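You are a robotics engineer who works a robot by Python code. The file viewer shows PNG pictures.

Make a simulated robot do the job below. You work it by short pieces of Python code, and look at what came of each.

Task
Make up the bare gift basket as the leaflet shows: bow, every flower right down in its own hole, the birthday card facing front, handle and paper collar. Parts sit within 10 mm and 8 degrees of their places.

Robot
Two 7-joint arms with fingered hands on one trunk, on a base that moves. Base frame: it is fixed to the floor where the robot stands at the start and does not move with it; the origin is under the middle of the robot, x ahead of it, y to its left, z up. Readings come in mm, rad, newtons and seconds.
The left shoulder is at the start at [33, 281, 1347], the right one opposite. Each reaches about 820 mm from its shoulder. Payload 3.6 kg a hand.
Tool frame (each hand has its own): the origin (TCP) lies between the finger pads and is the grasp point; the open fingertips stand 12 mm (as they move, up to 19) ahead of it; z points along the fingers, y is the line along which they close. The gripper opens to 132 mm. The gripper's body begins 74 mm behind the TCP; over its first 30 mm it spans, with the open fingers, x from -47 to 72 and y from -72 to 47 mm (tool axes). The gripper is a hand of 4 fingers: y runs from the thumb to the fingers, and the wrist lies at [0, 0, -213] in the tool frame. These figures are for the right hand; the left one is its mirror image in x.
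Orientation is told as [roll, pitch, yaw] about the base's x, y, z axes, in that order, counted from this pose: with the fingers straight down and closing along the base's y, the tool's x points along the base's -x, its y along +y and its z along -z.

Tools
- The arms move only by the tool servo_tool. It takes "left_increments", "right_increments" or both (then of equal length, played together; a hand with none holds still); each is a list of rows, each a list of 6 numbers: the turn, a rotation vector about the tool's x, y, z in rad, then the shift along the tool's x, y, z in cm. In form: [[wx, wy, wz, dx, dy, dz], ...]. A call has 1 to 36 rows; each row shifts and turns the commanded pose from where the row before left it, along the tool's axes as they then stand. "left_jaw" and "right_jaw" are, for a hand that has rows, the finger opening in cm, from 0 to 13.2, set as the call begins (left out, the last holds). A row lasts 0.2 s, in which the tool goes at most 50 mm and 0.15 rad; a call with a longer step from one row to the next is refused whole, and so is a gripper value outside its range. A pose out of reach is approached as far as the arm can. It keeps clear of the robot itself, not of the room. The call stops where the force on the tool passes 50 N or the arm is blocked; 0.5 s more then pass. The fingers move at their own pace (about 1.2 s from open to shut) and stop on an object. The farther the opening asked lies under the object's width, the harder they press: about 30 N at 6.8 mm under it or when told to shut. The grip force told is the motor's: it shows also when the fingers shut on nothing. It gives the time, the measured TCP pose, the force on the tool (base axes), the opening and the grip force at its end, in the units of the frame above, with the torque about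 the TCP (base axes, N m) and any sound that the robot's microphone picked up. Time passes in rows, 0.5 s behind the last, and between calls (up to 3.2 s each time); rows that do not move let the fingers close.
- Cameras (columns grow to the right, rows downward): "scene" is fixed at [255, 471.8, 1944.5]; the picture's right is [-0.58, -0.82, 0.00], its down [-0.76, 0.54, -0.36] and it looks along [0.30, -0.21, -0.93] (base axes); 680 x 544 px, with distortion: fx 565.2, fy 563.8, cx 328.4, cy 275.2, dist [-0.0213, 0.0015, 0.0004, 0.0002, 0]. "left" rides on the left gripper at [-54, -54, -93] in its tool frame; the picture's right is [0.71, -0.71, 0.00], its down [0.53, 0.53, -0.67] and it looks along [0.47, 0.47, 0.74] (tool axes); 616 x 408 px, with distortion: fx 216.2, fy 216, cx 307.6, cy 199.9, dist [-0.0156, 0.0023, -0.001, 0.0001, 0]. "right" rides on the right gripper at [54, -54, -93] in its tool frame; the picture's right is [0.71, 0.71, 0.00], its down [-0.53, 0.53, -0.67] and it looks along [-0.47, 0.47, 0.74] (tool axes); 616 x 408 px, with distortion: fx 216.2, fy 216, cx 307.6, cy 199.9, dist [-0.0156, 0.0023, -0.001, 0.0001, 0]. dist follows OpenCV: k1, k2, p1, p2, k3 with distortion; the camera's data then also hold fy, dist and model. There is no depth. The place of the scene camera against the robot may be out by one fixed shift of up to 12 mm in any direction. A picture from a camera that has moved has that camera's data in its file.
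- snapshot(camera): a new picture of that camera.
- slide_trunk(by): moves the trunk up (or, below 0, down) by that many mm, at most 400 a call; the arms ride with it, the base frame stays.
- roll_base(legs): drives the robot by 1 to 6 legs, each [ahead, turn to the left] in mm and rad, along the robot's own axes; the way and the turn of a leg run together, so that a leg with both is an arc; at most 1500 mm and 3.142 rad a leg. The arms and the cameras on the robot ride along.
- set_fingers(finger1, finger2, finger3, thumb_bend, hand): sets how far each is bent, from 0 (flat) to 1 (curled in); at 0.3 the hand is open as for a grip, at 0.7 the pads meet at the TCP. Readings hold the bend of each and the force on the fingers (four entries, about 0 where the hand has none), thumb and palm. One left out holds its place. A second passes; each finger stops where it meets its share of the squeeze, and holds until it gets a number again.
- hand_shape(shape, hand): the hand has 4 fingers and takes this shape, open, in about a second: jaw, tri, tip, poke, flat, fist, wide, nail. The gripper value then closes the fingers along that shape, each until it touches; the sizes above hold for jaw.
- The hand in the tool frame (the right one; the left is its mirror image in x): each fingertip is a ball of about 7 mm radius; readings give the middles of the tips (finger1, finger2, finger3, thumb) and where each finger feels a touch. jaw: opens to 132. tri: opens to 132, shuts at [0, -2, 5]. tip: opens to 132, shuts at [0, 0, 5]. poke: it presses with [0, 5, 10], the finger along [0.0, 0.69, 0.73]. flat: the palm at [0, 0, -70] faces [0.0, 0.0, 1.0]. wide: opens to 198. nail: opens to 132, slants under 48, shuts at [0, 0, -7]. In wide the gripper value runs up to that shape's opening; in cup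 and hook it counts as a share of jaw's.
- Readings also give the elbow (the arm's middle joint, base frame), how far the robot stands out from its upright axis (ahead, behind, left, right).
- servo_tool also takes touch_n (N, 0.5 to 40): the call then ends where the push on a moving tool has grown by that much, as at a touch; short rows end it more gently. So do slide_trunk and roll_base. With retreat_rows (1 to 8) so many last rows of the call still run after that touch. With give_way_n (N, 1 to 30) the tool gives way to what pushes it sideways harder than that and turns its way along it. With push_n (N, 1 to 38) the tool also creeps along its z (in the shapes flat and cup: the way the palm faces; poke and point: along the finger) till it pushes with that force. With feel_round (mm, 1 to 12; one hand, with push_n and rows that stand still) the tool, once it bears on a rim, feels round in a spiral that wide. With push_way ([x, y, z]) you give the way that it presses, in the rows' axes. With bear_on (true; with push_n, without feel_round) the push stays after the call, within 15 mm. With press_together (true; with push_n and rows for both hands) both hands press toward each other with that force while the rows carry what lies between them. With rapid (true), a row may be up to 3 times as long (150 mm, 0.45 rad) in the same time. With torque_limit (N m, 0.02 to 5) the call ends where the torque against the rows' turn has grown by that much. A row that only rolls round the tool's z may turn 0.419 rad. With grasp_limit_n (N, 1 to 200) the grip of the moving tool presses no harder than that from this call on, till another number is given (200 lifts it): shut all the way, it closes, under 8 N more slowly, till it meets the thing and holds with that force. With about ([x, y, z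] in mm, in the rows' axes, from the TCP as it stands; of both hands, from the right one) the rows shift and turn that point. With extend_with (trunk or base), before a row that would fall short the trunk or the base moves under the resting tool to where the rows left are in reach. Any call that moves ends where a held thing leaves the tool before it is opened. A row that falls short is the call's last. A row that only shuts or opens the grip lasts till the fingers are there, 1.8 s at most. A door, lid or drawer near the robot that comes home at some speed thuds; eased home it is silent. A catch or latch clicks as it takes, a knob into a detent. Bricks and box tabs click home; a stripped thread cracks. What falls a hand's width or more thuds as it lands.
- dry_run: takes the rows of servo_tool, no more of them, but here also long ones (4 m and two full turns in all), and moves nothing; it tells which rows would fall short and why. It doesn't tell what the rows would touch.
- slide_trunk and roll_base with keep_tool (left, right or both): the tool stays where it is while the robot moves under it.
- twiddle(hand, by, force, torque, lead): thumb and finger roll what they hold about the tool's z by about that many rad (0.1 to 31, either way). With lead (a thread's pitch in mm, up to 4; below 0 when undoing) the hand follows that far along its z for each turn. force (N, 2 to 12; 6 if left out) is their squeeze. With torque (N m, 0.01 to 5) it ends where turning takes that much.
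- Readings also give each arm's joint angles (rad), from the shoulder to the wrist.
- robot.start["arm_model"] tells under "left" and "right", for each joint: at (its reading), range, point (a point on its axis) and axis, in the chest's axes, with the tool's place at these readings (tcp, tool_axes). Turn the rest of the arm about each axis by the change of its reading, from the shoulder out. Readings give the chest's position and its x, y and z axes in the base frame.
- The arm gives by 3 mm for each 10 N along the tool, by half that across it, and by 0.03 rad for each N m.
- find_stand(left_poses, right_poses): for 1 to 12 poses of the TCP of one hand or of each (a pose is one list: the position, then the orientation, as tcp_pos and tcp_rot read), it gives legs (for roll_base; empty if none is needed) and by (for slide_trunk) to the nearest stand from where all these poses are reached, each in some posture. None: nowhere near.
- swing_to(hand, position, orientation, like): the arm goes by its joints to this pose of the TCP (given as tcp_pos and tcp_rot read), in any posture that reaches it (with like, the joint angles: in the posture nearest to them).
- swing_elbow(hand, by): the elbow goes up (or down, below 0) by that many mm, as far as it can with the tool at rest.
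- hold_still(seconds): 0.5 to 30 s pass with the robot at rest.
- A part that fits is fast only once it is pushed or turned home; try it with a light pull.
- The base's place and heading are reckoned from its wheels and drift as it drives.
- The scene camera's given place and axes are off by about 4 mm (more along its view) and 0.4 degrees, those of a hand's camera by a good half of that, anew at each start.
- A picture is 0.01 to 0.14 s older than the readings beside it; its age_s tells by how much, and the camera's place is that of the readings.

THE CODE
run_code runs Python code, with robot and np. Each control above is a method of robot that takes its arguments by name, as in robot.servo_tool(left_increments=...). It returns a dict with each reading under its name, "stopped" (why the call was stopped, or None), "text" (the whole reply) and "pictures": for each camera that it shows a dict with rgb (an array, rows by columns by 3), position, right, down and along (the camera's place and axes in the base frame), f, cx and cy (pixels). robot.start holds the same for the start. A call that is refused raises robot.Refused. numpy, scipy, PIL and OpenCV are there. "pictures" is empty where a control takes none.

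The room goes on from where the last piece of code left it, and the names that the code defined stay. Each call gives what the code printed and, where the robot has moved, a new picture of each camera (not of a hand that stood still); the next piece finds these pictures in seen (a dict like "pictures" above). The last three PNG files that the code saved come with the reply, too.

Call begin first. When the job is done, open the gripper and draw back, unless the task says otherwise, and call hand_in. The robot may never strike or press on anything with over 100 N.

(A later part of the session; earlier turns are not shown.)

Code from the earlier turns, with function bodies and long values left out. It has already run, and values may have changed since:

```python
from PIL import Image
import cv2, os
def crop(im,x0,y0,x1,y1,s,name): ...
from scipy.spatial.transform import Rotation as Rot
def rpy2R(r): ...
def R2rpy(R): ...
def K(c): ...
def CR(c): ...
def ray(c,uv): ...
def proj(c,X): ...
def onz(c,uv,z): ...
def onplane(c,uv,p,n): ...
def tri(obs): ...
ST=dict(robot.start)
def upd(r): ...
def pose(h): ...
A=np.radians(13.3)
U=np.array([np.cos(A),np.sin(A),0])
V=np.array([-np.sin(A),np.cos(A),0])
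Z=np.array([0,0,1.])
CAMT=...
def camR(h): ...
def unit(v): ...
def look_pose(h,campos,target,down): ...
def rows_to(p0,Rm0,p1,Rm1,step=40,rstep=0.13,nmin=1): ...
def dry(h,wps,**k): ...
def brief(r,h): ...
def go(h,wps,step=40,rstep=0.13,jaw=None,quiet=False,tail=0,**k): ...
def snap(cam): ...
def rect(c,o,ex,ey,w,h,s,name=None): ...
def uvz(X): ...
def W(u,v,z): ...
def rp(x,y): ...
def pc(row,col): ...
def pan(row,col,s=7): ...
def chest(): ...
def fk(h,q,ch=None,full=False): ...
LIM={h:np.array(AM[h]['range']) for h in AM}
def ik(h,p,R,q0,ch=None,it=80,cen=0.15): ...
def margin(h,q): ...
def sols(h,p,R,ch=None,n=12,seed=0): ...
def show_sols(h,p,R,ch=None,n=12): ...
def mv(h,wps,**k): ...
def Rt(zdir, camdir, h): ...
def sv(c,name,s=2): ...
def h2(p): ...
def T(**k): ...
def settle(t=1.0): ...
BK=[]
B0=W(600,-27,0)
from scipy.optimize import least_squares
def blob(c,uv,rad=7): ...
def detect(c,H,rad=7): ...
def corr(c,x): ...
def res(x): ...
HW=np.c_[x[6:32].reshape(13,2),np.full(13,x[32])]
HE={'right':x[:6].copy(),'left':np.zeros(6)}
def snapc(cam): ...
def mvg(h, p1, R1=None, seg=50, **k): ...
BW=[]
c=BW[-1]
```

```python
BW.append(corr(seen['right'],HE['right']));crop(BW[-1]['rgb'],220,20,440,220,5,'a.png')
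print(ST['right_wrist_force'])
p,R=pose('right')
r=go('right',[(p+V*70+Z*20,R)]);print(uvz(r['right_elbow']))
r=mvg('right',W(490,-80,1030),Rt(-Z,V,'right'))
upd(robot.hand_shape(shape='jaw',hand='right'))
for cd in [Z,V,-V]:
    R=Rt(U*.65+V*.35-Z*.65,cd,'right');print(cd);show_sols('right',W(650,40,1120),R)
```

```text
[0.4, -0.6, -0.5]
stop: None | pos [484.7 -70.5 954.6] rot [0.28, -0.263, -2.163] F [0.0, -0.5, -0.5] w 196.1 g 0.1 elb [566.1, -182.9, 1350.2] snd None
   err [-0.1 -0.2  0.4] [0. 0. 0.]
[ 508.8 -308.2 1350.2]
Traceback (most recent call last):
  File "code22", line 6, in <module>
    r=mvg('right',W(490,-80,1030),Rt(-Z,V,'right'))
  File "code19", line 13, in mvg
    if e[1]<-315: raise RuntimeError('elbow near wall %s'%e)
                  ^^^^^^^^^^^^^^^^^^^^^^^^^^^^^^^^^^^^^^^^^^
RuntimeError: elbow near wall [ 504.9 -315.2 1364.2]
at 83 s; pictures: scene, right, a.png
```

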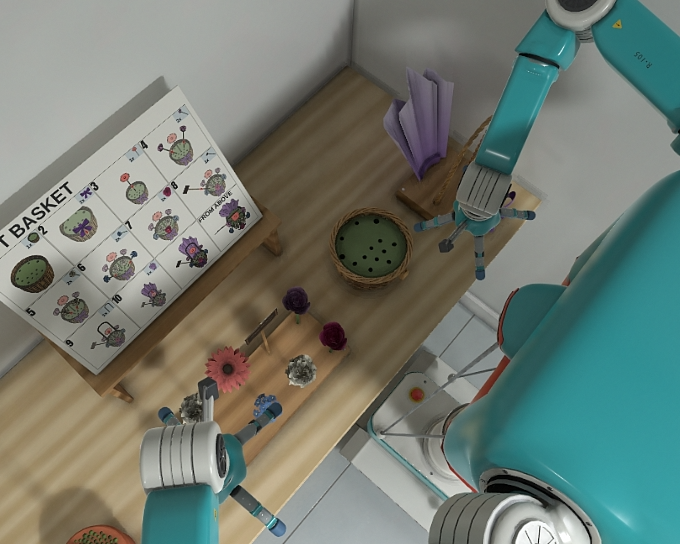

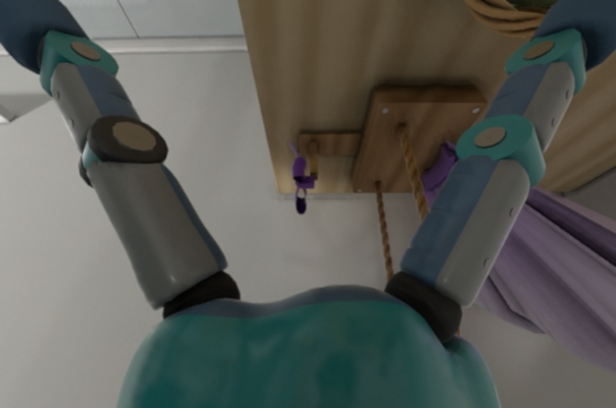

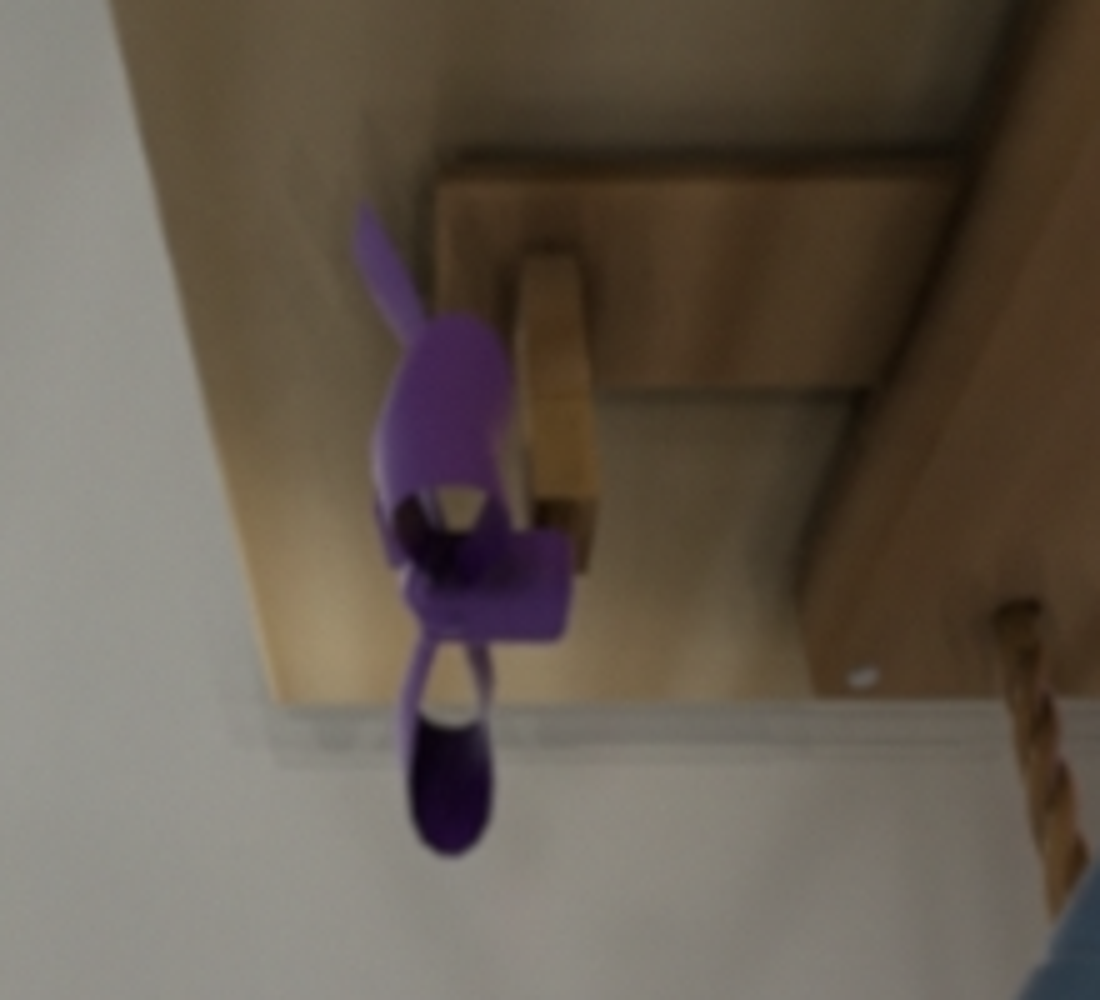

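```python
BW.append(corr(seen['right'],HE['right']))
p,R=pose('right')
r=mv('right',[(W(480,-40,1030),R)]);print(uvz(r['right_elbow']))
upd(robot.hand_shape(shape='jaw',hand='right'))
for cd in [Z,V,-V]:
    R=Rt(U*.65+V*.35-Z*.65,cd,'right');print(cd);show_sols('right',W(650,40,1120),R)
```

```text
stop: None | pos [ 477.1   69.5 1031.4] rot [0.184, -0.178, -2.145] F [-0.4, -0.1, 0.6] w 196.1 g 0.0 elb [564.5, -106.4, 1389.8] snd None
   err [ 0.8 -2.   1.4] [0. 0. 0.]
[ 524.9 -233.4 1389.8]
[0. 0. 1.]
   [1.37, 0.67, -1.51, 2.03, -2.64, 1.12, 0.69] m 0.22 elb [ 506.  -316.3 1331.7]
   [0.94, 0.54, -1.04, 2.02, -2.73, 1.34, 0.23] m 0.13 elb [ 465.1 -316.3 1205.2]
   [1.55, 0.67, -1.71, 2.03, 0.5, -1.03, -2.26] m 0.48 elb [ 512.2 -299.2 1380.5]
   [0.4, -0.14, -0.41, 2.0, -0.01, -1.54, 2.44] m 0.26 elb [ 329.  -159.  1070.8]
[-0.2  1.   0. ]
   [1.42, 0.68, -1.56, 2.03, -2.64, 1.09, -0.49] m 0.22 elb [ 508.1 -312.8 1344.5]
   [0.99, 0.57, -1.1, 2.03, -2.71, 1.31, -0.94] m 0.15 elb [ 472.5 -320.2 1221.7]
   [2.18, 0.31, -2.4, 2.01, 0.25, -0.7, -2.49] m 0.17 elb [ 473.7 -148.2 1524.9]
[ 0.2 -1.  -0. ]
   [1.04, 0.59, -1.15, 2.03, -2.7, 1.29, 2.25] m 0.16 elb [ 478.1 -322.3 1235.1]
   [0.6, 0.21, -0.66, 2.01, 0.21, -1.5, -1.5] m 0.50 elb [ 394.5 -250.6 1104.5]
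   [2.07, 0.42, -2.27, 2.02, -2.79, 0.75, -2.75] m 0.07 elb [ 490.7 -189.  1505.5]
at 85 s; pictures: scene, right
```

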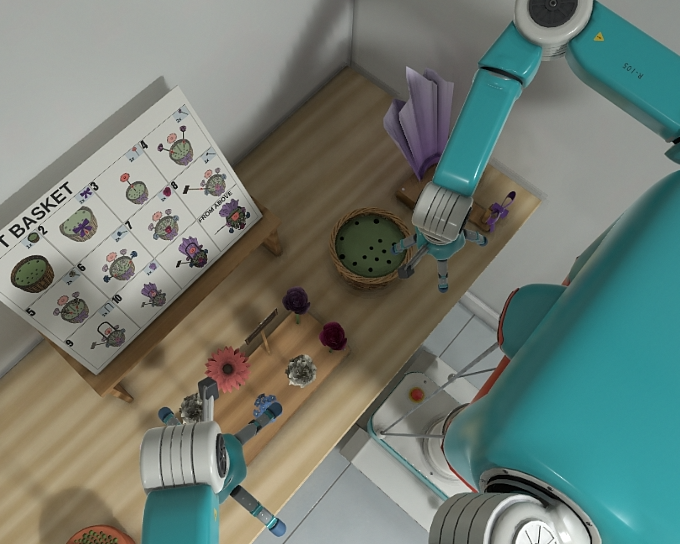

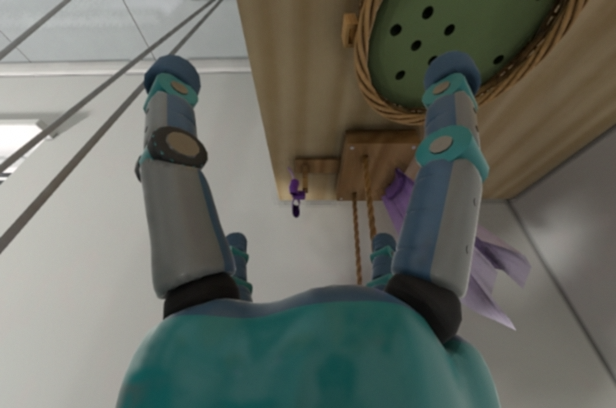

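```python
def wrist_ik(h,Wp,Ep,q0):
    def f(x):
        q=np.r_[x,q0[4:]];pts=fk(h,q,None,True)[2]
        return np.r_[pts[5]-Wp,0.1*(pts[3]-Ep),2*(x-q0[:4])]
    s=least_squares(f,q0[:4],bounds=(LIM[h][:4,0]+.08,LIM[h][:4,1]-.08));return np.r_[s.x,q0[4:]]
q0=np.array(ST['right_joint angles']);print(q0.round(2).tolist())
Wp=W(520,70,1330)
path=[q0]
q=wrist_ik('right',Wp,W(500,-200,1450),q0);q[4:]=[-1.5,0.5,0];path.append(q)
q=wrist_ik('right',Wp,W(500,-230,1320),q);q[4:]=[-1.0,0.0,0];path.append(q)
q=wrist_ik('right',Wp,W(460,-200,1200),q);q[4:]=[-0.5,0.0,0];path.append(q)
q=wrist_ik('right',W(500,30,1300),W(380,-170,1110),q);q[4:]=[0,0.2,0];path.append(q)
q=wrist_ik('right',W(420,-130,1260),W(250,-230,1040),q);q[4:]=[0,0.4,0];path.append(q)
q=wrist_ik('right',W(360,-220,1190),W(120,-250,1050),q);q[4:]=[0,0.7,0];path.append(q)
for a,b in zip(path[:-1],path[1:]):
    for t in (0.5,1):
        P_,R_,pts,_=fk('right',a+(b-a)*t,None,True)
        print(t,np.round(a+(b-a)*t,2).tolist(),'elb',uvz(pts[3]),'wr',uvz(pts[5]),'tcp',uvz(P_))
print(uvz(ST['left_tcp_pos']),uvz(ST['left_elbow']))
```

```text
[1.65, 0.46, -1.82, 1.98, -1.61, 1.28, -0.52]
0.5 [1.75, 0.44, -1.76, 1.88, -1.55, 0.89, -0.26] elb [ 518.6 -212.3 1419.7] wr [ 504.    41.6 1281.5] tcp [ 506.5   79.3 1072. ]
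1 [1.85, 0.41, -1.71, 1.77, -1.5, 0.5, 0.0] elb [ 511.2 -193.3 1450.1] wr [ 520.    69.9 1330. ] tcp [ 527.3  194.7 1157.7]
0.5 [1.63, 0.38, -1.47, 1.77, -1.25, 0.25, 0.0] elb [ 522.3 -205.3 1384.7] wr [ 512.3   78.2 1327.1] tcp [ 471.4  266.  1235.6]
1 [1.4, 0.36, -1.23, 1.77, -1.0, 0.0, 0.0] elb [ 519.8 -219.3 1318.8] wr [ 520.    69.9 1330. ] tcp [ 499.   281.5 1341.1]
0.5 [1.22, 0.24, -1.03, 1.76, -0.75, 0.0, 0.0] elb [ 504.2 -202.1 1256.6] wr [ 513.1   77.5 1330.7] tcp [ 499.4  281.  1392. ]
1 [1.03, 0.12, -0.83, 1.76, -0.5, 0.0, 0.0] elb [ 476.4 -185.  1199.8] wr [ 520.    69.9 1329.9] tcp [ 533.5  254.1 1435.8]
0.5 [0.84, 0.02, -0.72, 1.83, -0.25, 0.1, 0.0] elb [ 438.3 -173.3 1149.6] wr [ 507.4   54.  1314.9] tcp [ 522.   212.2 1456.7]
1 [0.65, -0.07, -0.6, 1.91, 0.0, 0.2, 0.0] elb [ 392.4 -159.7 1109.5] wr [ 500.    29.9 1299.9] tcp [ 533.3  144.1 1476.5]
0.5 [0.39, -0.02, -0.49, 2.17, 0.0, 0.3, 0.0] elb [ 331.4 -192.8 1066.1] wr [ 472.6  -53.  1276.6] tcp [ 512.    15.3 1474.4]
1 [0.13, 0.03, -0.38, 2.43, 0.0, 0.4, 0.0] elb [ 257.1 -221.3 1039.7] wr [ 422.1 -129.2 1258.9] tcp [ 455.6  -96.7 1466.7]
0.5 [-0.09, 0.03, -0.24, 2.43, 0.0, 0.55, 0.0] elb [ 189.5 -228.7 1032.9] wr [ 409.7 -174.3 1212.7] tcp [ 460.2 -159.4 1419. ]
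1 [-0.31, 0.04, -0.11, 2.43, 0.0, 0.7, 0.0] elb [ 120.8 -231.9 1040.1] wr [ 379.1 -219.6 1170.1] tcp [ 442.7 -213.8 1373.2]
[ 474.1  469.1 1170.4] [ 245.2  625.9 1467.3]
at 85 s; pictures: none, as the robot has not moved
```

```python
upd(robot.hand_shape(shape='jaw',hand='left'))
upd(robot.hand_shape(shape='fist',hand='right'))
path[-1][5]=1.0
def swq(h,q):
    P_,R_=fk(h,q)
    r=upd(robot.swing_to(hand=h,position=[float(a) for a in P_],orientation=[float(a) for a in R2rpy(R_)],like=[float(a) for a in q]))
    dq=np.array(r[h+'_joint angles'])-q
    print(r['stopped'],r[h+'_joint angles'],'dq %.2f'%np.abs(dq).max(),uvz(r[h+'_elbow']),uvz(r[h+'_tcp_pos']))
    if r['stopped'] or np.abs(dq).max()>0.35: raise RuntimeError('off path')
    return r
for q in path[1:]: r=swq('right',q)
print(r['stands out'])
c=snap('scene')
```

```text
None [1.831, 0.41, -1.679, 1.772, -1.511, 0.531, 0.0] dq 0.03 [ 514.1 -193.6 1443.9] [ 527.5  195.7 1159.4]
None [1.405, 0.356, -1.236, 1.768, -1.023, -0.002, 0.021] dq 0.02 [ 516.4 -222.7 1321.8] [ 499.3  281.1 1341.3]
None [1.906, 0.403, -1.752, 1.778, -1.147, -1.031, 1.484] dq 1.48 [ 507.4 -186.3 1465.1] [ 532.3  252.7 1437.3]
Traceback (most recent call last):
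  File "code25", line 12, in <module>
    for q in path[1:]: r=swq('right',q)
                         ~~~^^^^^^^^^^^
  File "code25", line 10, in swq
    if r['stopped'] or np.abs(dq).max()>0.35: raise RuntimeError('off path')
                                              ^^^^^^^^^^^^^^^^^^^^^^^^^^^^^^
RuntimeError: off path
at 93 s; pictures: scene, right, left
```

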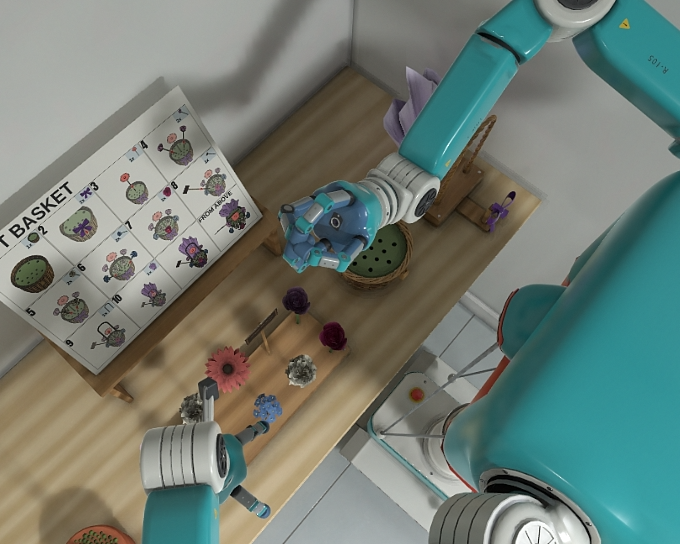

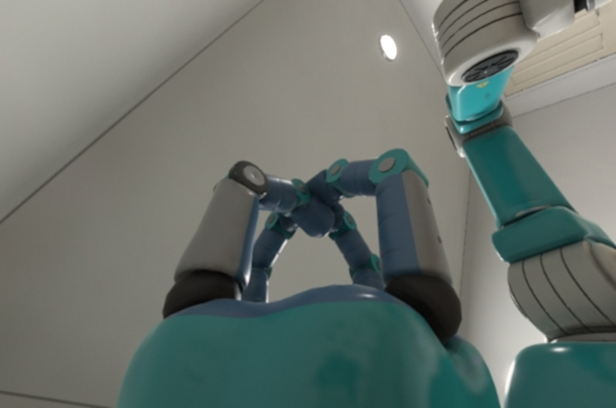

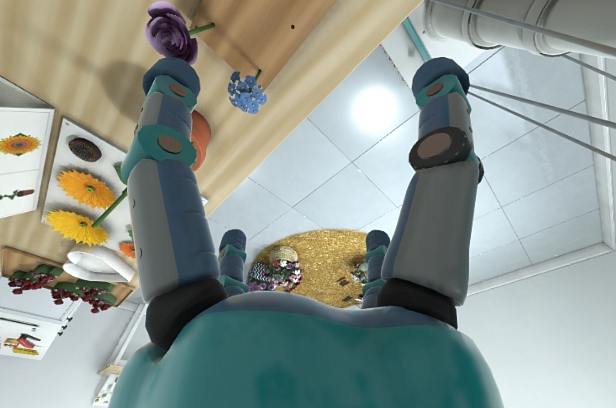

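```python
q0=np.array(ST['right_joint angles'])
path2=[q0,np.array([1.4,.36,-1.23,1.77,-1.0,-0.9,1.0]),np.array([1.03,.12,-.83,1.76,-.8,-0.8,.6]),np.array([.65,-.07,-.6,1.91,-.6,-0.6,.3]),np.array([.13,.03,-.38,2.35,-.3,-0.5,0]),np.array([-.31,.04,-.11,2.38,0,1.0,0])]
for a,b in zip(path2[:-1],path2[1:]):
    for t in (0.5,1):
        P_,R_,pts,_=fk('right',a+(b-a)*t,None,True)
        print(t,'elb',uvz(pts[3]),'wr',uvz(pts[5]),'tcp',uvz(P_))
for q in path2[1:4]: r=swq('right',q)
```

```text
0.5 elb [ 521.6 -202.8 1392.2] wr [ 510.2   79.3 1328.3] tcp [ 561.9  242.4 1454.9]
1 elb [ 519.6 -220.6 1317.4] wr [ 520.6   68.6 1329.3] tcp [ 616.6  203.6 1463.1]
0.5 elb [ 503.9 -203.3 1255.6] wr [ 513.2   76.3 1329.9] tcp [ 639.5  194.1 1454.3]
1 elb [ 476.3 -186.1 1199.3] wr [ 519.4   68.9 1329.2] tcp [ 674.7  168.  1435.8]
0.5 elb [ 438.3 -174.8 1149.2] wr [ 508.1   52.4 1314.3] tcp [ 669.8  154.8 1407.6]
1 elb [ 392.5 -161.5 1109.1] wr [ 501.9   27.7 1298.8] tcp [ 669.4  125.2 1386.9]
0.5 elb [ 331.4 -193.4 1065.9] wr [ 480.9  -49.8 1267.9] tcp [ 659.4   29.3 1352.8]
1 elb [ 257.4 -220.8 1039.7] wr [ 438.3 -122.1 1242.8] tcp [ 625.   -63.8 1327.1]
0.5 elb [ 188.9 -229.1 1032.8] wr [ 420.8 -171.8 1196.2] tcp [ 539.1 -133.2 1368.9]
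1 elb [ 119.2 -233.1 1040.4] wr [ 384.6 -220.6 1155.1] tcp [ 397.7 -215.9 1367.5]
None [1.698, 0.424, -1.546, 1.782, -0.876, -1.175, 1.227] dq 0.32 [ 520.2 -212.5 1409.3] [ 616.9  203.1 1463.7]
None [1.649, 0.417, -1.489, 1.787, -0.571, -1.312, 1.272] dq 0.67 [ 521.2 -216.5 1394.1] [ 672.1  169.4 1437.9]
Traceback (most recent call last):
  File "code26", line 8, in <module>
    for q in path2[1:4]: r=swq('right',q)
                           ~~~^^^^^^^^^^^
  File "code25", line 10, in swq
    if r['stopped'] or np.abs(dq).max()>0.35: raise RuntimeError('off path')
                                              ^^^^^^^^^^^^^^^^^^^^^^^^^^^^^^
RuntimeError: off path
at 96 s; pictures: scene, right
```

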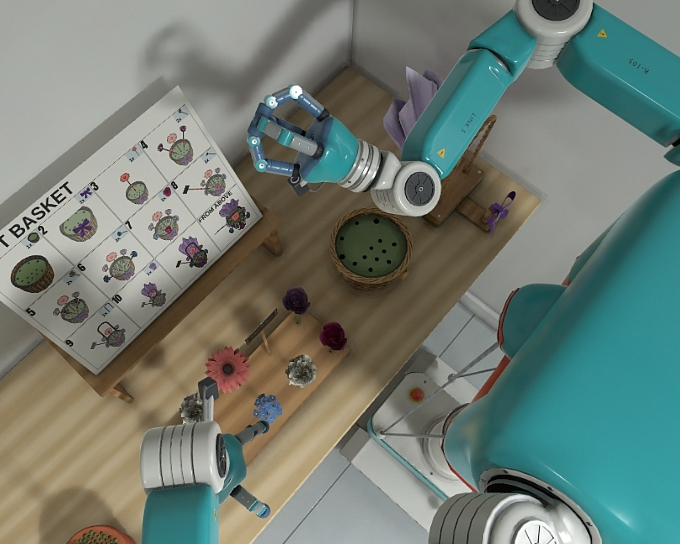

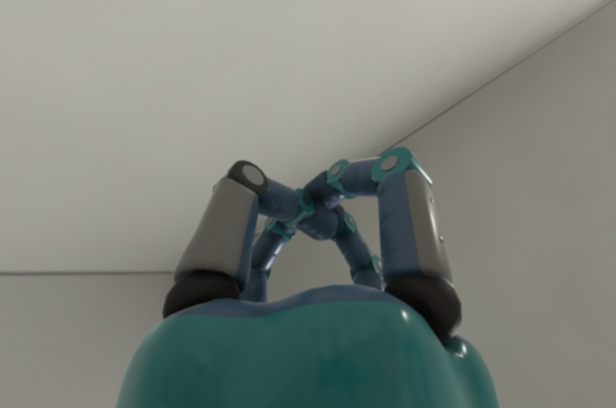

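```python
for by in (-150,-130):
    r=upd(robot.swing_elbow(hand='right',by=by));print(r['stopped'],r['right_joint angles'],uvz(r['right_elbow']))
print(r['text'][:300])
```

```text
None [1.159, 0.225, -0.969, 1.775, -0.768, -0.935, 0.757] [ 496.9 -205.7 1240.9]
None [0.864, -0.079, -0.635, 1.761, -0.75, -0.609, 0.269] [ 435.8 -143.5 1155.9]
time_s: 98.6
left_tcp_pos: [353.5, 565.6, 1170.5]
left_tcp_rot: [0.001, -0.002, 0.229]
left_wrist_force: [0.2, 1.0, 0.0]
left_ft_torque: [0.0, 0.0, -0.04]
left_width: 131.6
left_grasp_force: 0.0
left_shape: jaw
left_bend: [0.3, 0.3, 0.3, 0.26]
left_finger forces: [0.1, 0.1, 0.0, 0.0, 0.0, 0.0]
left_
at 99 s; pictures: scene
```

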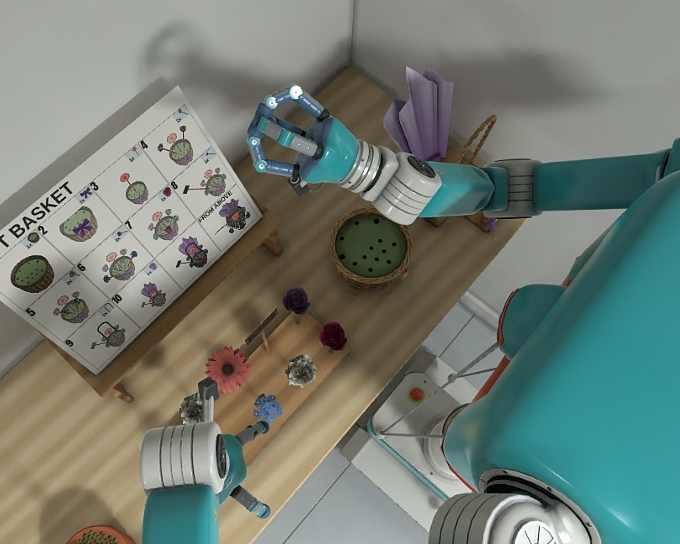

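```python
def guarded(h,p1,R1,seg=35,vmin=-290):
    p0,Rm=pose(h);rv=Rot.from_matrix(Rm.T@R1).as_rotvec();n=int(max(1,np.ceil(np.linalg.norm(p1-p0)/seg),np.ceil(np.linalg.norm(rv)/0.14)))
    for i in range(1,n+1):
        tp=p0+(p1-p0)*i/n
        r=go(h,[(tp,Rm@Rot.from_rotvec(rv*i/n).as_matrix())],quiet=True)
        e=uvz(r[h+'_elbow'])
        if r['stopped'] or np.linalg.norm(pose(h)[0]-tp)>10: raise RuntimeError(r['text'])
        if e[1]<vmin:
            r=upd(robot.swing_elbow(hand=h,by=-60));print('  elbow',e,'->',uvz(r[h+'_elbow']))
            if uvz(r[h+'_elbow'])[1]<vmin: raise RuntimeError('elbow')
    print(r[h+'_joint angles'],uvz(r[h+'_elbow']),uvz(r[h+'_tcp_pos']))
for q in [path2[3],path2[4],np.array([-.31,.04,-.11,2.35,-.2,-0.25,0])]:
    P_,R_=fk('right',q);print(uvz(P_))
for q in [path2[3],path2[4]]:
    P_,R_=fk('right',q);guarded('right',P_,R_)
```

```text
[ 670.6  125.5 1388.1]
[ 626.2  -63.4 1328.2]
[ 596.3 -221.7 1197.4]
[0.679, -0.037, -0.618, 1.911, -0.611, -0.625, 0.346] [ 400.2 -168.5 1114.9] [ 670.   124.8 1388.1]
[0.223, 0.229, -0.478, 2.353, -0.569, -0.607, 0.405] [ 288.1 -275.4 1054.7] [ 627.5  -64.7 1328.4]
at 107 s; pictures: scene, right
```

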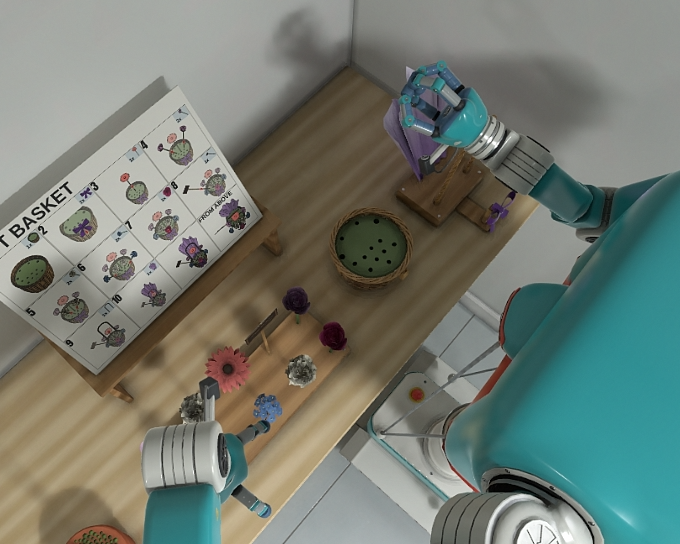

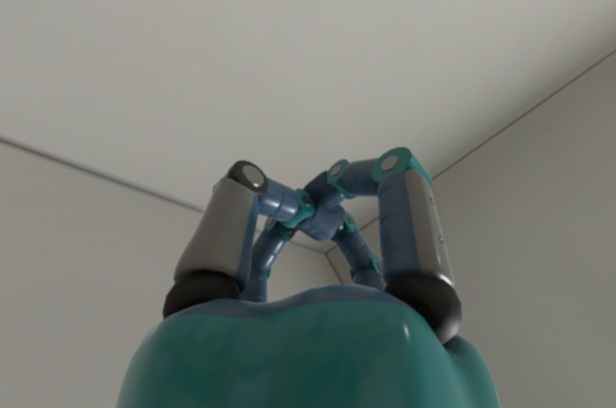

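```python
def aim(R,z):
    z=unit(z);ax=np.cross(R[:,2],z);s_=np.linalg.norm(ax)
    return Rot.from_rotvec(ax/max(s_,1e-9)*np.arctan2(s_,R[:,2]@z)).as_matrix()@R
for wr,zd in [((400,-180,1190),(.8,.6,0)),((350,-205,1120),(.62,.62,-.5)),((320,-220,1080),(.35,.35,-.87)),((280,-240,1020),(0.05,0.05,-1)),((240,-255,800),(0.1,0,-1))]:
    zd=unit(W(*zd));R=aim(pose('right')[1],zd);p=W(*wr)+213*zd
    print('cam',uvz(p+R@CAMT['right']['p']))
    guarded('right',p,R,vmin=-305)
print(ST['stands out'])
```

```text
cam [ 476.9  -82.6 1120.6]
  elbow [ 274.8 -306.6 1057.7] -> [ 251.5 -262.7 1041.1]
  elbow [ 234.2 -328.4 1055.9] -> [ 211.1 -274.5 1039.3]
  elbow [ 198.8 -336.8 1054.2] -> [ 170.3 -271.1 1036.7]
[-0.141, 0.171, -0.3, 2.416, 0.564, -0.698, -0.681] [ 170.3 -271.1 1036.7] [ 571.2  -53.6 1189.2]
cam [ 375.8 -131.3 1001.1]
  elbow [ 121.6 -311.1 1053.7] -> [ 109.8 -264.6 1046.8]
[-0.429, 0.225, -0.297, 2.367, 0.632, -0.981, -0.897] [  78.5 -279.9 1057.2] [ 479.5  -74.5 1014.7]
cam [ 295.8 -195.7  942. ]
[-0.541, 0.312, -0.318, 2.279, 0.389, -1.211, -0.834] [  45.3 -302.4 1076.8] [ 395.8 -144.8  893.7]
cam [ 213.6 -257.9  895.5]
  elbow [  24.8 -308.2 1088.9] -> [  17.9 -260.5 1084. ]
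[-0.689, 0.229, -0.222, 2.117, 0.157, -1.356, -0.995] [  -0.2 -273.  1094.5] [ 289.4 -229.4  807.7]
cam [ 179.8 -279.   673.4]
[-0.391, 0.138, -0.206, 1.031, 0.112, -0.527, -1.047] [  92.6 -258.4 1049.2] [ 261. -255.  587.]
[392.0, 252.0, 646.0, 368.0]
at 134 s; pictures: scene, right
```

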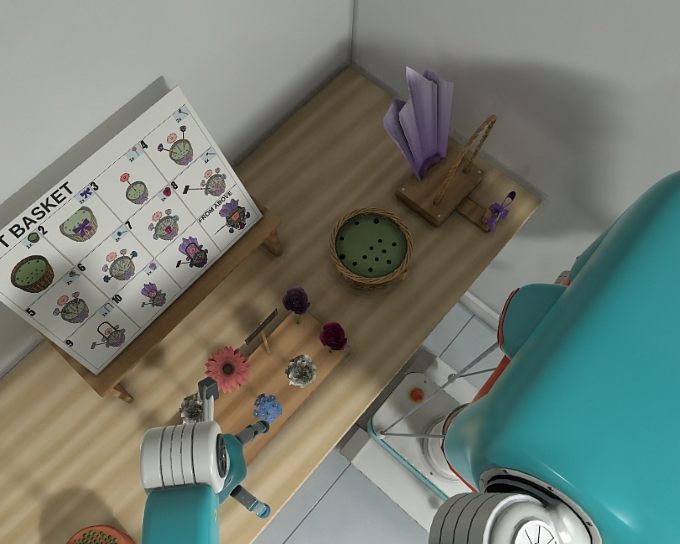

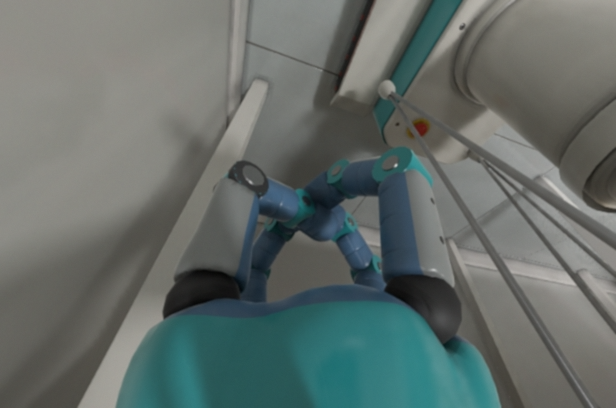

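```python
r=upd(robot.roll_base(legs=[[0,-0.87]]))
print(r['stopped'],r['robot x, y, heading'],uvz(r['left_tcp_pos']),uvz(r['left_elbow']),r['left_joint angles'],r['stands out'])
print('shoulder',uvz(fk('left',ST['left_joint angles'],None,True)[2][1]))
```

```text
None [157.0, 106.8, -0.676] [ 693.8   74.  1170.7] [ 681.5  351.1 1468.3] [1.923, 1.812, -2.037, 2.286, -1.408, 1.264, -0.857] [391.0, 260.0, 646.0, 368.0]
shoulder [ 418.7  207.3 1373.2]
at 137 s; pictures: scene, right, left
```

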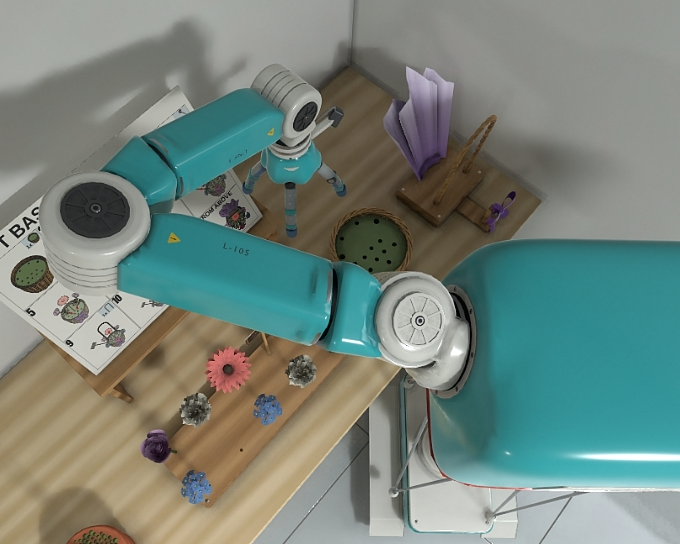

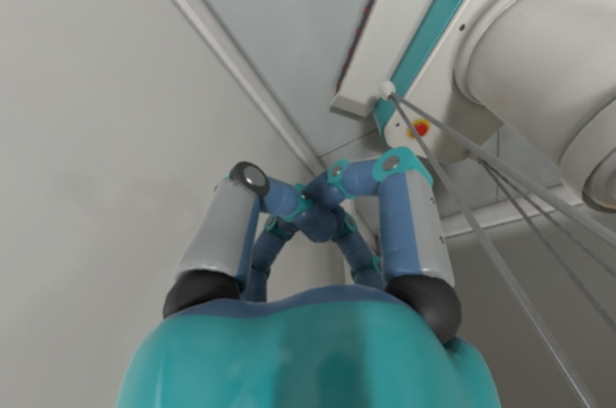

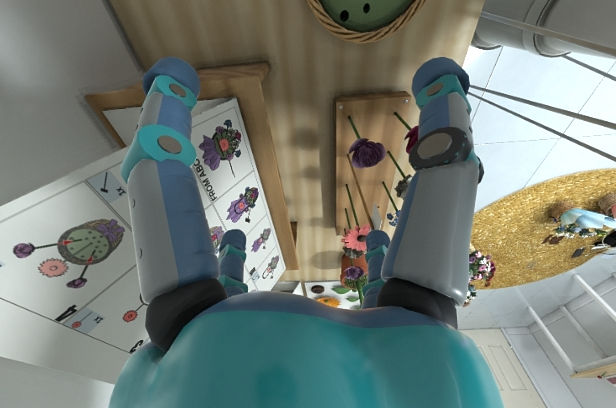

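```python
BL=[]
for cd,d,z in [(-V,10,1000),(-U-V*0.5,40,950),(-V+U*.3,0,945),(U,20,960),(U*.3+V,30,950)]:
    try:
        r=mv('left',[(B0+V*10+unit(cd)*d+Z*z,Rt(-Z,cd,'left'))],tail=1);print(r['left_joint angles'],uvz(r['left_elbow']))
        r=settle()
        BL.append(snap('left'))
    except RuntimeError as e: print(e)
ims=[rect(c,HW[6]+U*110+V*100,-V,-U,200,220,2.2) for c in BL]
while len(ims)<6: ims.append(ims[0]*0)
Image.fromarray(np.vstack([np.hstack(ims[:3]),np.hstack(ims[3:])])).save('a.png')
```

```text
stop: None | pos [587.6 110.7 997.7] rot [0.004, -0.002, -0.556] F [0.5, -0.8, -0.2] w 131.6 g 0.1 elb [676.6, 310.1, 1406.4] snd None
   err [-2.5 -1.1 -2.3] [ 0.1 -0.2 -0.2]
[1.536, 1.098, -2.063, 2.183, -1.869, 0.873, -0.01] [ 729.8  146.1 1406.4]
stop: None | pos [558.3  96.3 951.3] rot [-0.003, -0.003, -1.657] F [0.4, -0.2, -0.7] w 131.6 g 0.0 elb [670.1, 248.5, 1385.6] snd None
   err [1.2 0.5 1.3] [-0.2  0.2  0.2]
[1.552, 0.885, -2.211, 2.133, -2.014, 0.74, -0.862] [ 709.3   87.7 1385.6]
stop: None | pos [587.7 121.9 945. ] rot [-0.003, 0.005, -0.266] F [-0.4, 0.3, -0.9] w 131.6 g 0.0 elb [674.4, 316.8, 1356.9] snd None
   err [-0.1  0.4  0. ] [-0.1  0.3 -0.2]
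[1.337, 1.072, -1.997, 2.1, -2.002, 0.867, 0.281] [ 729.2  153.2 1356.9]
stop: None | pos [605.3 126.6 960.8] rot [0.003, -0.005, 1.022] F [0.4, 0.3, -0.2] w 131.6 g 0.0 elb [673.2, 351.3, 1343.6] snd None
   err [-2.   0.5  0.8] [ 0.3 -0.   0.3]
[1.223, 1.162, -1.798, 2.096, -1.944, 0.991, 1.419] [ 736.   187.  1343.6]
stop: None | pos [589.9 150.5 949.9] rot [0.006, 0.0, 2.3] F [-1.0, 1.1, -0.2] w 131.6 g 0.1 elb [661.8, 385.4, 1317.3] snd None
   err [ 0.3 -0.9 -0.1] [-0.2  0.3  0.2]
[1.016, 1.216, -1.639, 2.161, -2.061, 1.058, 2.697] [ 732.7  222.8 1317.3]
at 155 s; pictures: scene, left, a.png
```

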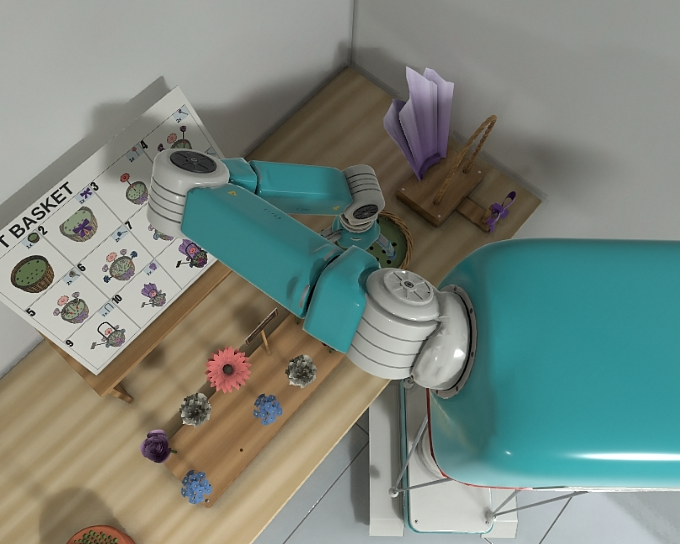

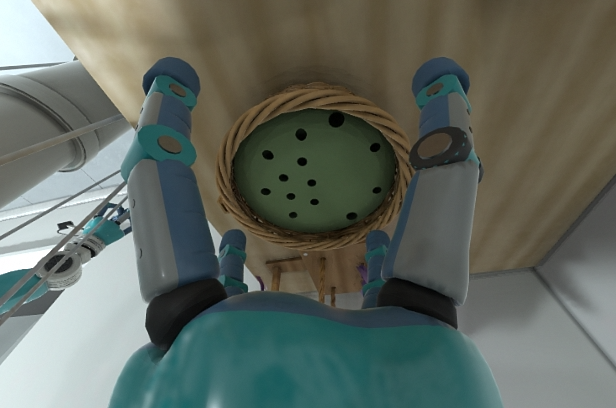

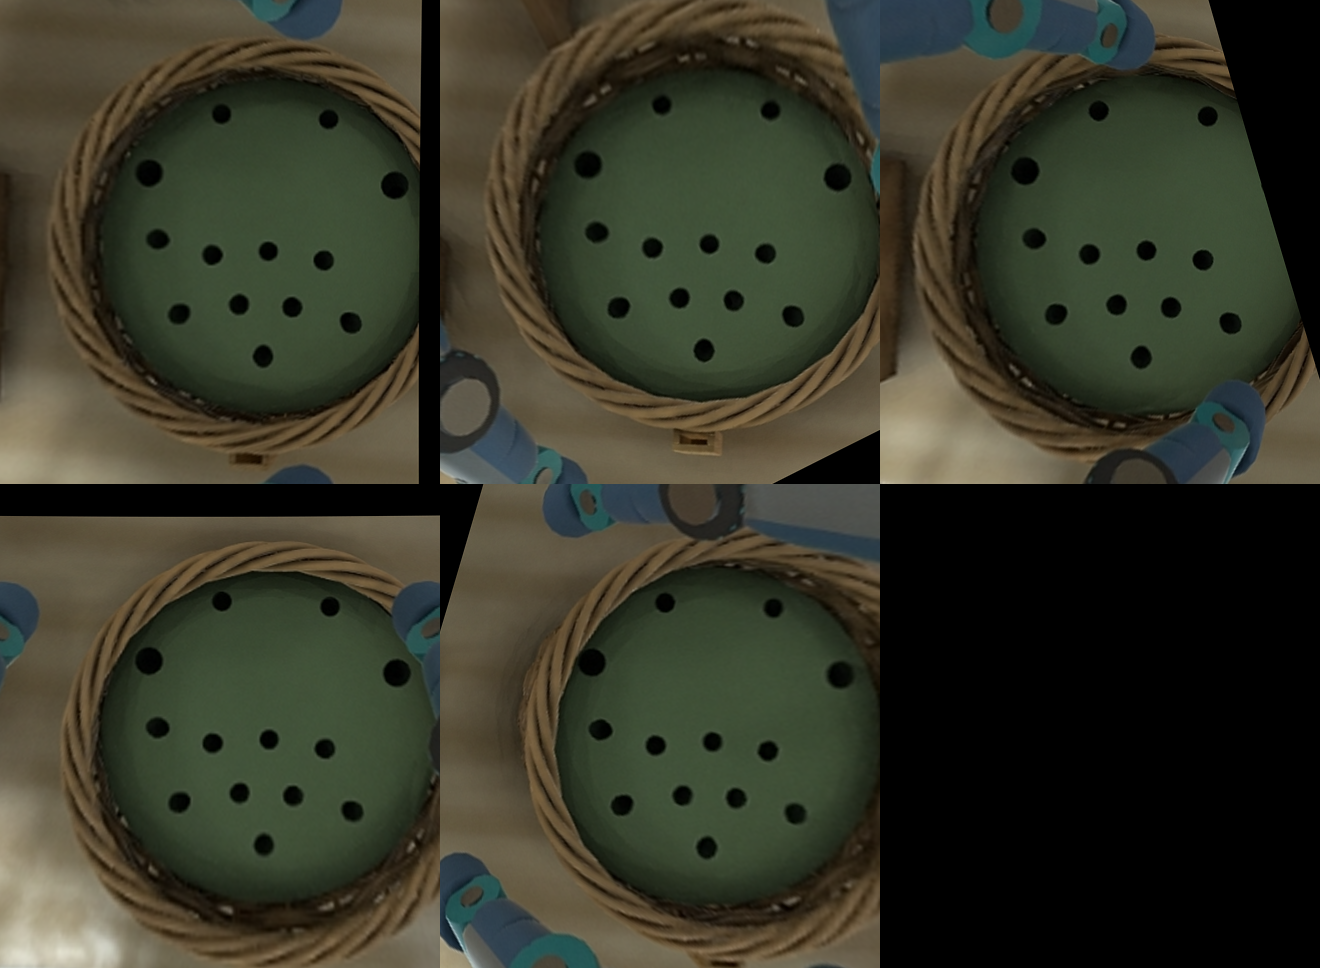

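```python
HT=np.array([[61.65,24.5],[61.65,-24.5],[33.3,56.2],[33.3,-56.2],[2.6,50.4],[-2.9,25.3],[0,0],[-2.9,-25.3],[-24.75,12.1],[-24.75,-12.1],[-30.45,38.95],[-30.45,-38.95],[-47.7,0]])
HT=np.c_[HT,np.zeros(13)]
GER=np.array([603.8,-17.5,872.5])
def holes(b): return b[:3]+HT@Rot.from_euler('z',b[3]).as_matrix().T
b0=np.r_[HW[6]-U*4-V*22,A-np.radians(2.9)]
OBL=[detect(c,holes(b0),8) for c in BL];print([len(o) for o in OBL])
def res(x):
    H=holes(x[6:10]);H=x[6:9]+(H-x[6:9])*(1+x[10]);rr=[]
    for i,(c,o) in enumerate(zip(BL,OBL)):
        cc=corr(c,x[:6]);cc['position']=cc['position']+x[11+3*i:14+3*i]
        pr=proj(cc,H);rr+=[(pr[j]-o[j])/0.3 for j in o]
    return np.r_[np.concatenate(rr),x[:3]/2.5,x[3:6]/0.004,x[11:]/0.7,x[10]/0.005]
s=least_squares(res,np.r_[np.zeros(6),b0,0,np.zeros(15)],loss='soft_l1',x_scale='jac');x=s.x
print('cam',x[:3],np.degrees(x[3:6]).round(2).tolist(),'rms',np.sqrt(np.mean(s.fun[:-22]**2))*.3,x[11:].reshape(-1,3),x[10],x[6:9],np.degrees(x[9]))
HE['left']=x[:6].copy()
def setframe(b):
    global U,V,O,BP
    BP=np.array(b);U=np.array([np.cos(b[3]),np.sin(b[3]),0]);V=np.cross(Z,U);O=b[:3]-U*GER[0]-V*GER[1]-Z*GER[2]
def uvz(X): X=np.array(X,float)-O;return np.array([X@U,X@V,X[2]])
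def W(u,v,z): return O+U*u+V*v+Z*z
BWold=(U.copy(),V.copy())
setframe(x[6:10]);print(O,uvz(list(ST['robot x, y, heading'][:2])+[0]))
BLc=[corr(c,HE['left']) for c in BL]
crop(BL[1]['rgb'],200,0,400,150,6,'a.png')
```

```text
[13, 13, 12, 13, 13]
cam [ 1.2 -0.3 -0.2] [0.06, -0.05, -0.08] rms 0.4192279312174367 [[ 0.4  0.2  1.6]
 [-0.9 -0.5 -0.9]
 [-0.4  0.1 -0.6]
 [-0.   0.6  0.7]
 [ 1.  -0.4 -0.1]] -0.003626004893723617 [592.3  99.1 874.4] 10.470560135339223
[-4.6  6.6  1.9] [177.2  69.2  -1.9]
at 155 s; pictures: a.png
```

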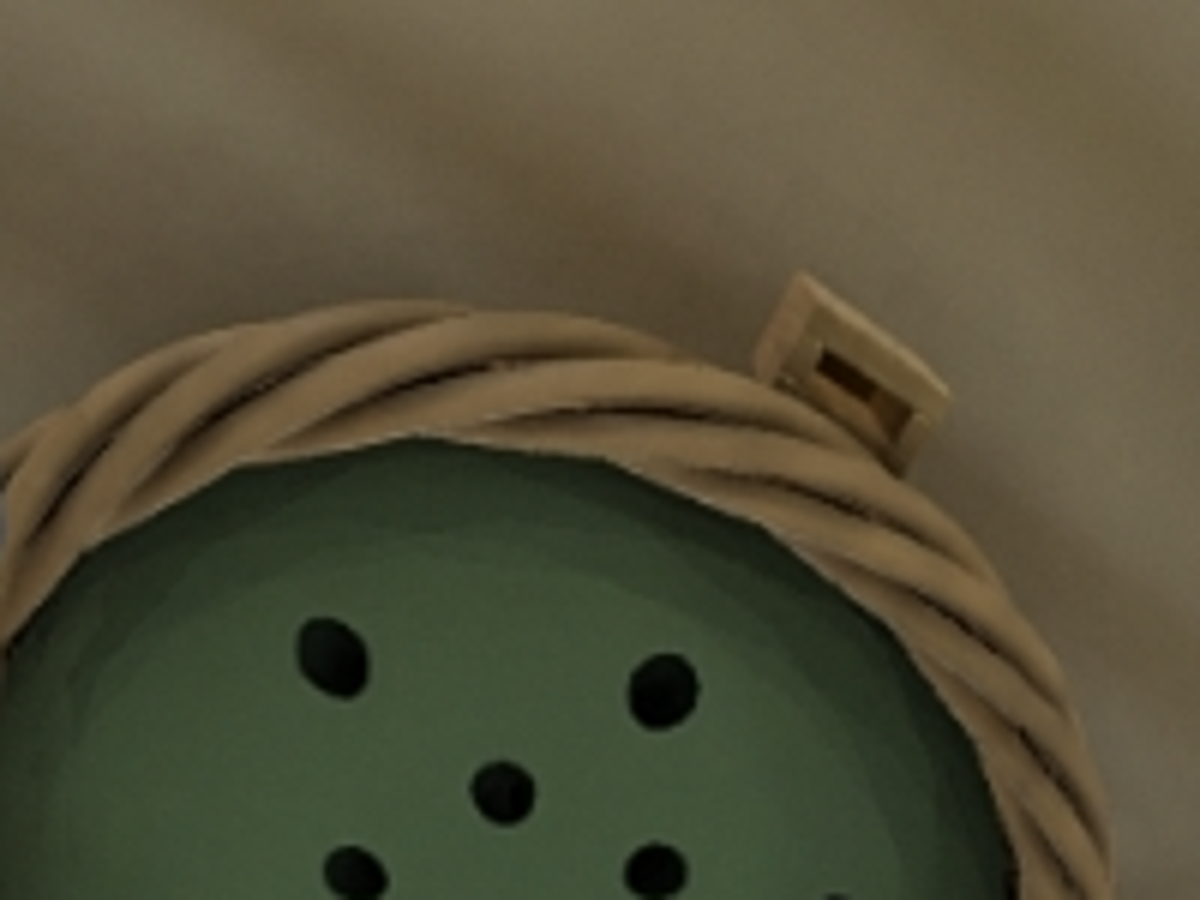

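```python
h='left'
r=mv(h,[(W(590,-17,965),Rt(-Z,U,h)),(W(550,-17,965),Rt(-Z,-V,h))],quiet=True)
SK=[]
for p,cd in [(W(515,-17,935),-V),(W(530,-17,935),-U-V*.6),(W(510,-17,935),-U),(W(525,-10,935),-U+V*.7)]:
    r=mv(h,[(p,Rt(-Z,cd,h))],tail=1);print(r['left_joint angles'],uvz(r['left_elbow']));settle()
    SK.append(snapc(h))
ims=[rect(c,W(535,7.5,865),-V,-U,50,50,7) for c in SK]
ims2=[]
for c in SK:
    x,y=proj(c,W(508,-17.5,865))[0].astype(int);y=max(y,35)
    ims2.append(cv2.resize(c['rgb'][y-35:y+35,x-35:x+35],(350,350),interpolation=cv2.INTER_CUBIC))
Image.fromarray(np.vstack([np.hstack(ims),np.hstack(ims2)])).save('a.png')
```

```text
stop: None | pos [506.4  82.8 935.7] rot [0.001, -0.003, -0.598] F [0.2, 0.1, -0.4] w 131.6 g 0.0 elb [669.2, 237.2, 1332.1] snd None
   err [ 1.5 -0.6 -1.2] [-0.  -0.2  0.3]
[1.36, 0.808, -2.018, 2.166, -2.135, 0.951, 0.326] [ 704.5  104.3 1330.2]
stop: None | pos [519.1  86.6 937.6] rot [0.001, -0.002, -1.634] F [-0.3, -0.5, 0.5] w 131.6 g 0.1 elb [663.3, 204.3, 1371.5] snd None
   err [-0.5  0.4  0.7] [-0.1 -0.1 -0.1]
[1.541, 0.738, -2.238, 2.145, -2.129, 0.745, -0.611] [ 692.7   73.1 1369.6]
stop: None | pos [498.7  82.7 935.8] rot [-0.003, 0.001, -2.177] F [0.6, -0.6, 0.1] w 131.6 g 0.0 elb [655.7, 188.5, 1368.9] snd None
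   err [-1.3  0.2 -1.1] [ 0.1  0.1 -0.2]
[1.539, 0.682, -2.229, 2.161, -2.152, 0.77, -1.077] [ 682.4   58.9 1367. ]
stop: None | pos [515.3  92.2 936.2] rot [0.002, -0.001, -2.783] F [-0.4, 0.3, -0.2] w 131.6 g 0.0 elb [663.9, 205.8, 1371.6] snd None
   err [ 1.8  0.1 -0.7] [-0.1  0.   0.1]
[1.55, 0.735, -2.251, 2.168, -2.152, 0.745, -1.728] [ 693.6   74.4 1369.7]
at 171 s; pictures: scene, left, a.png
```

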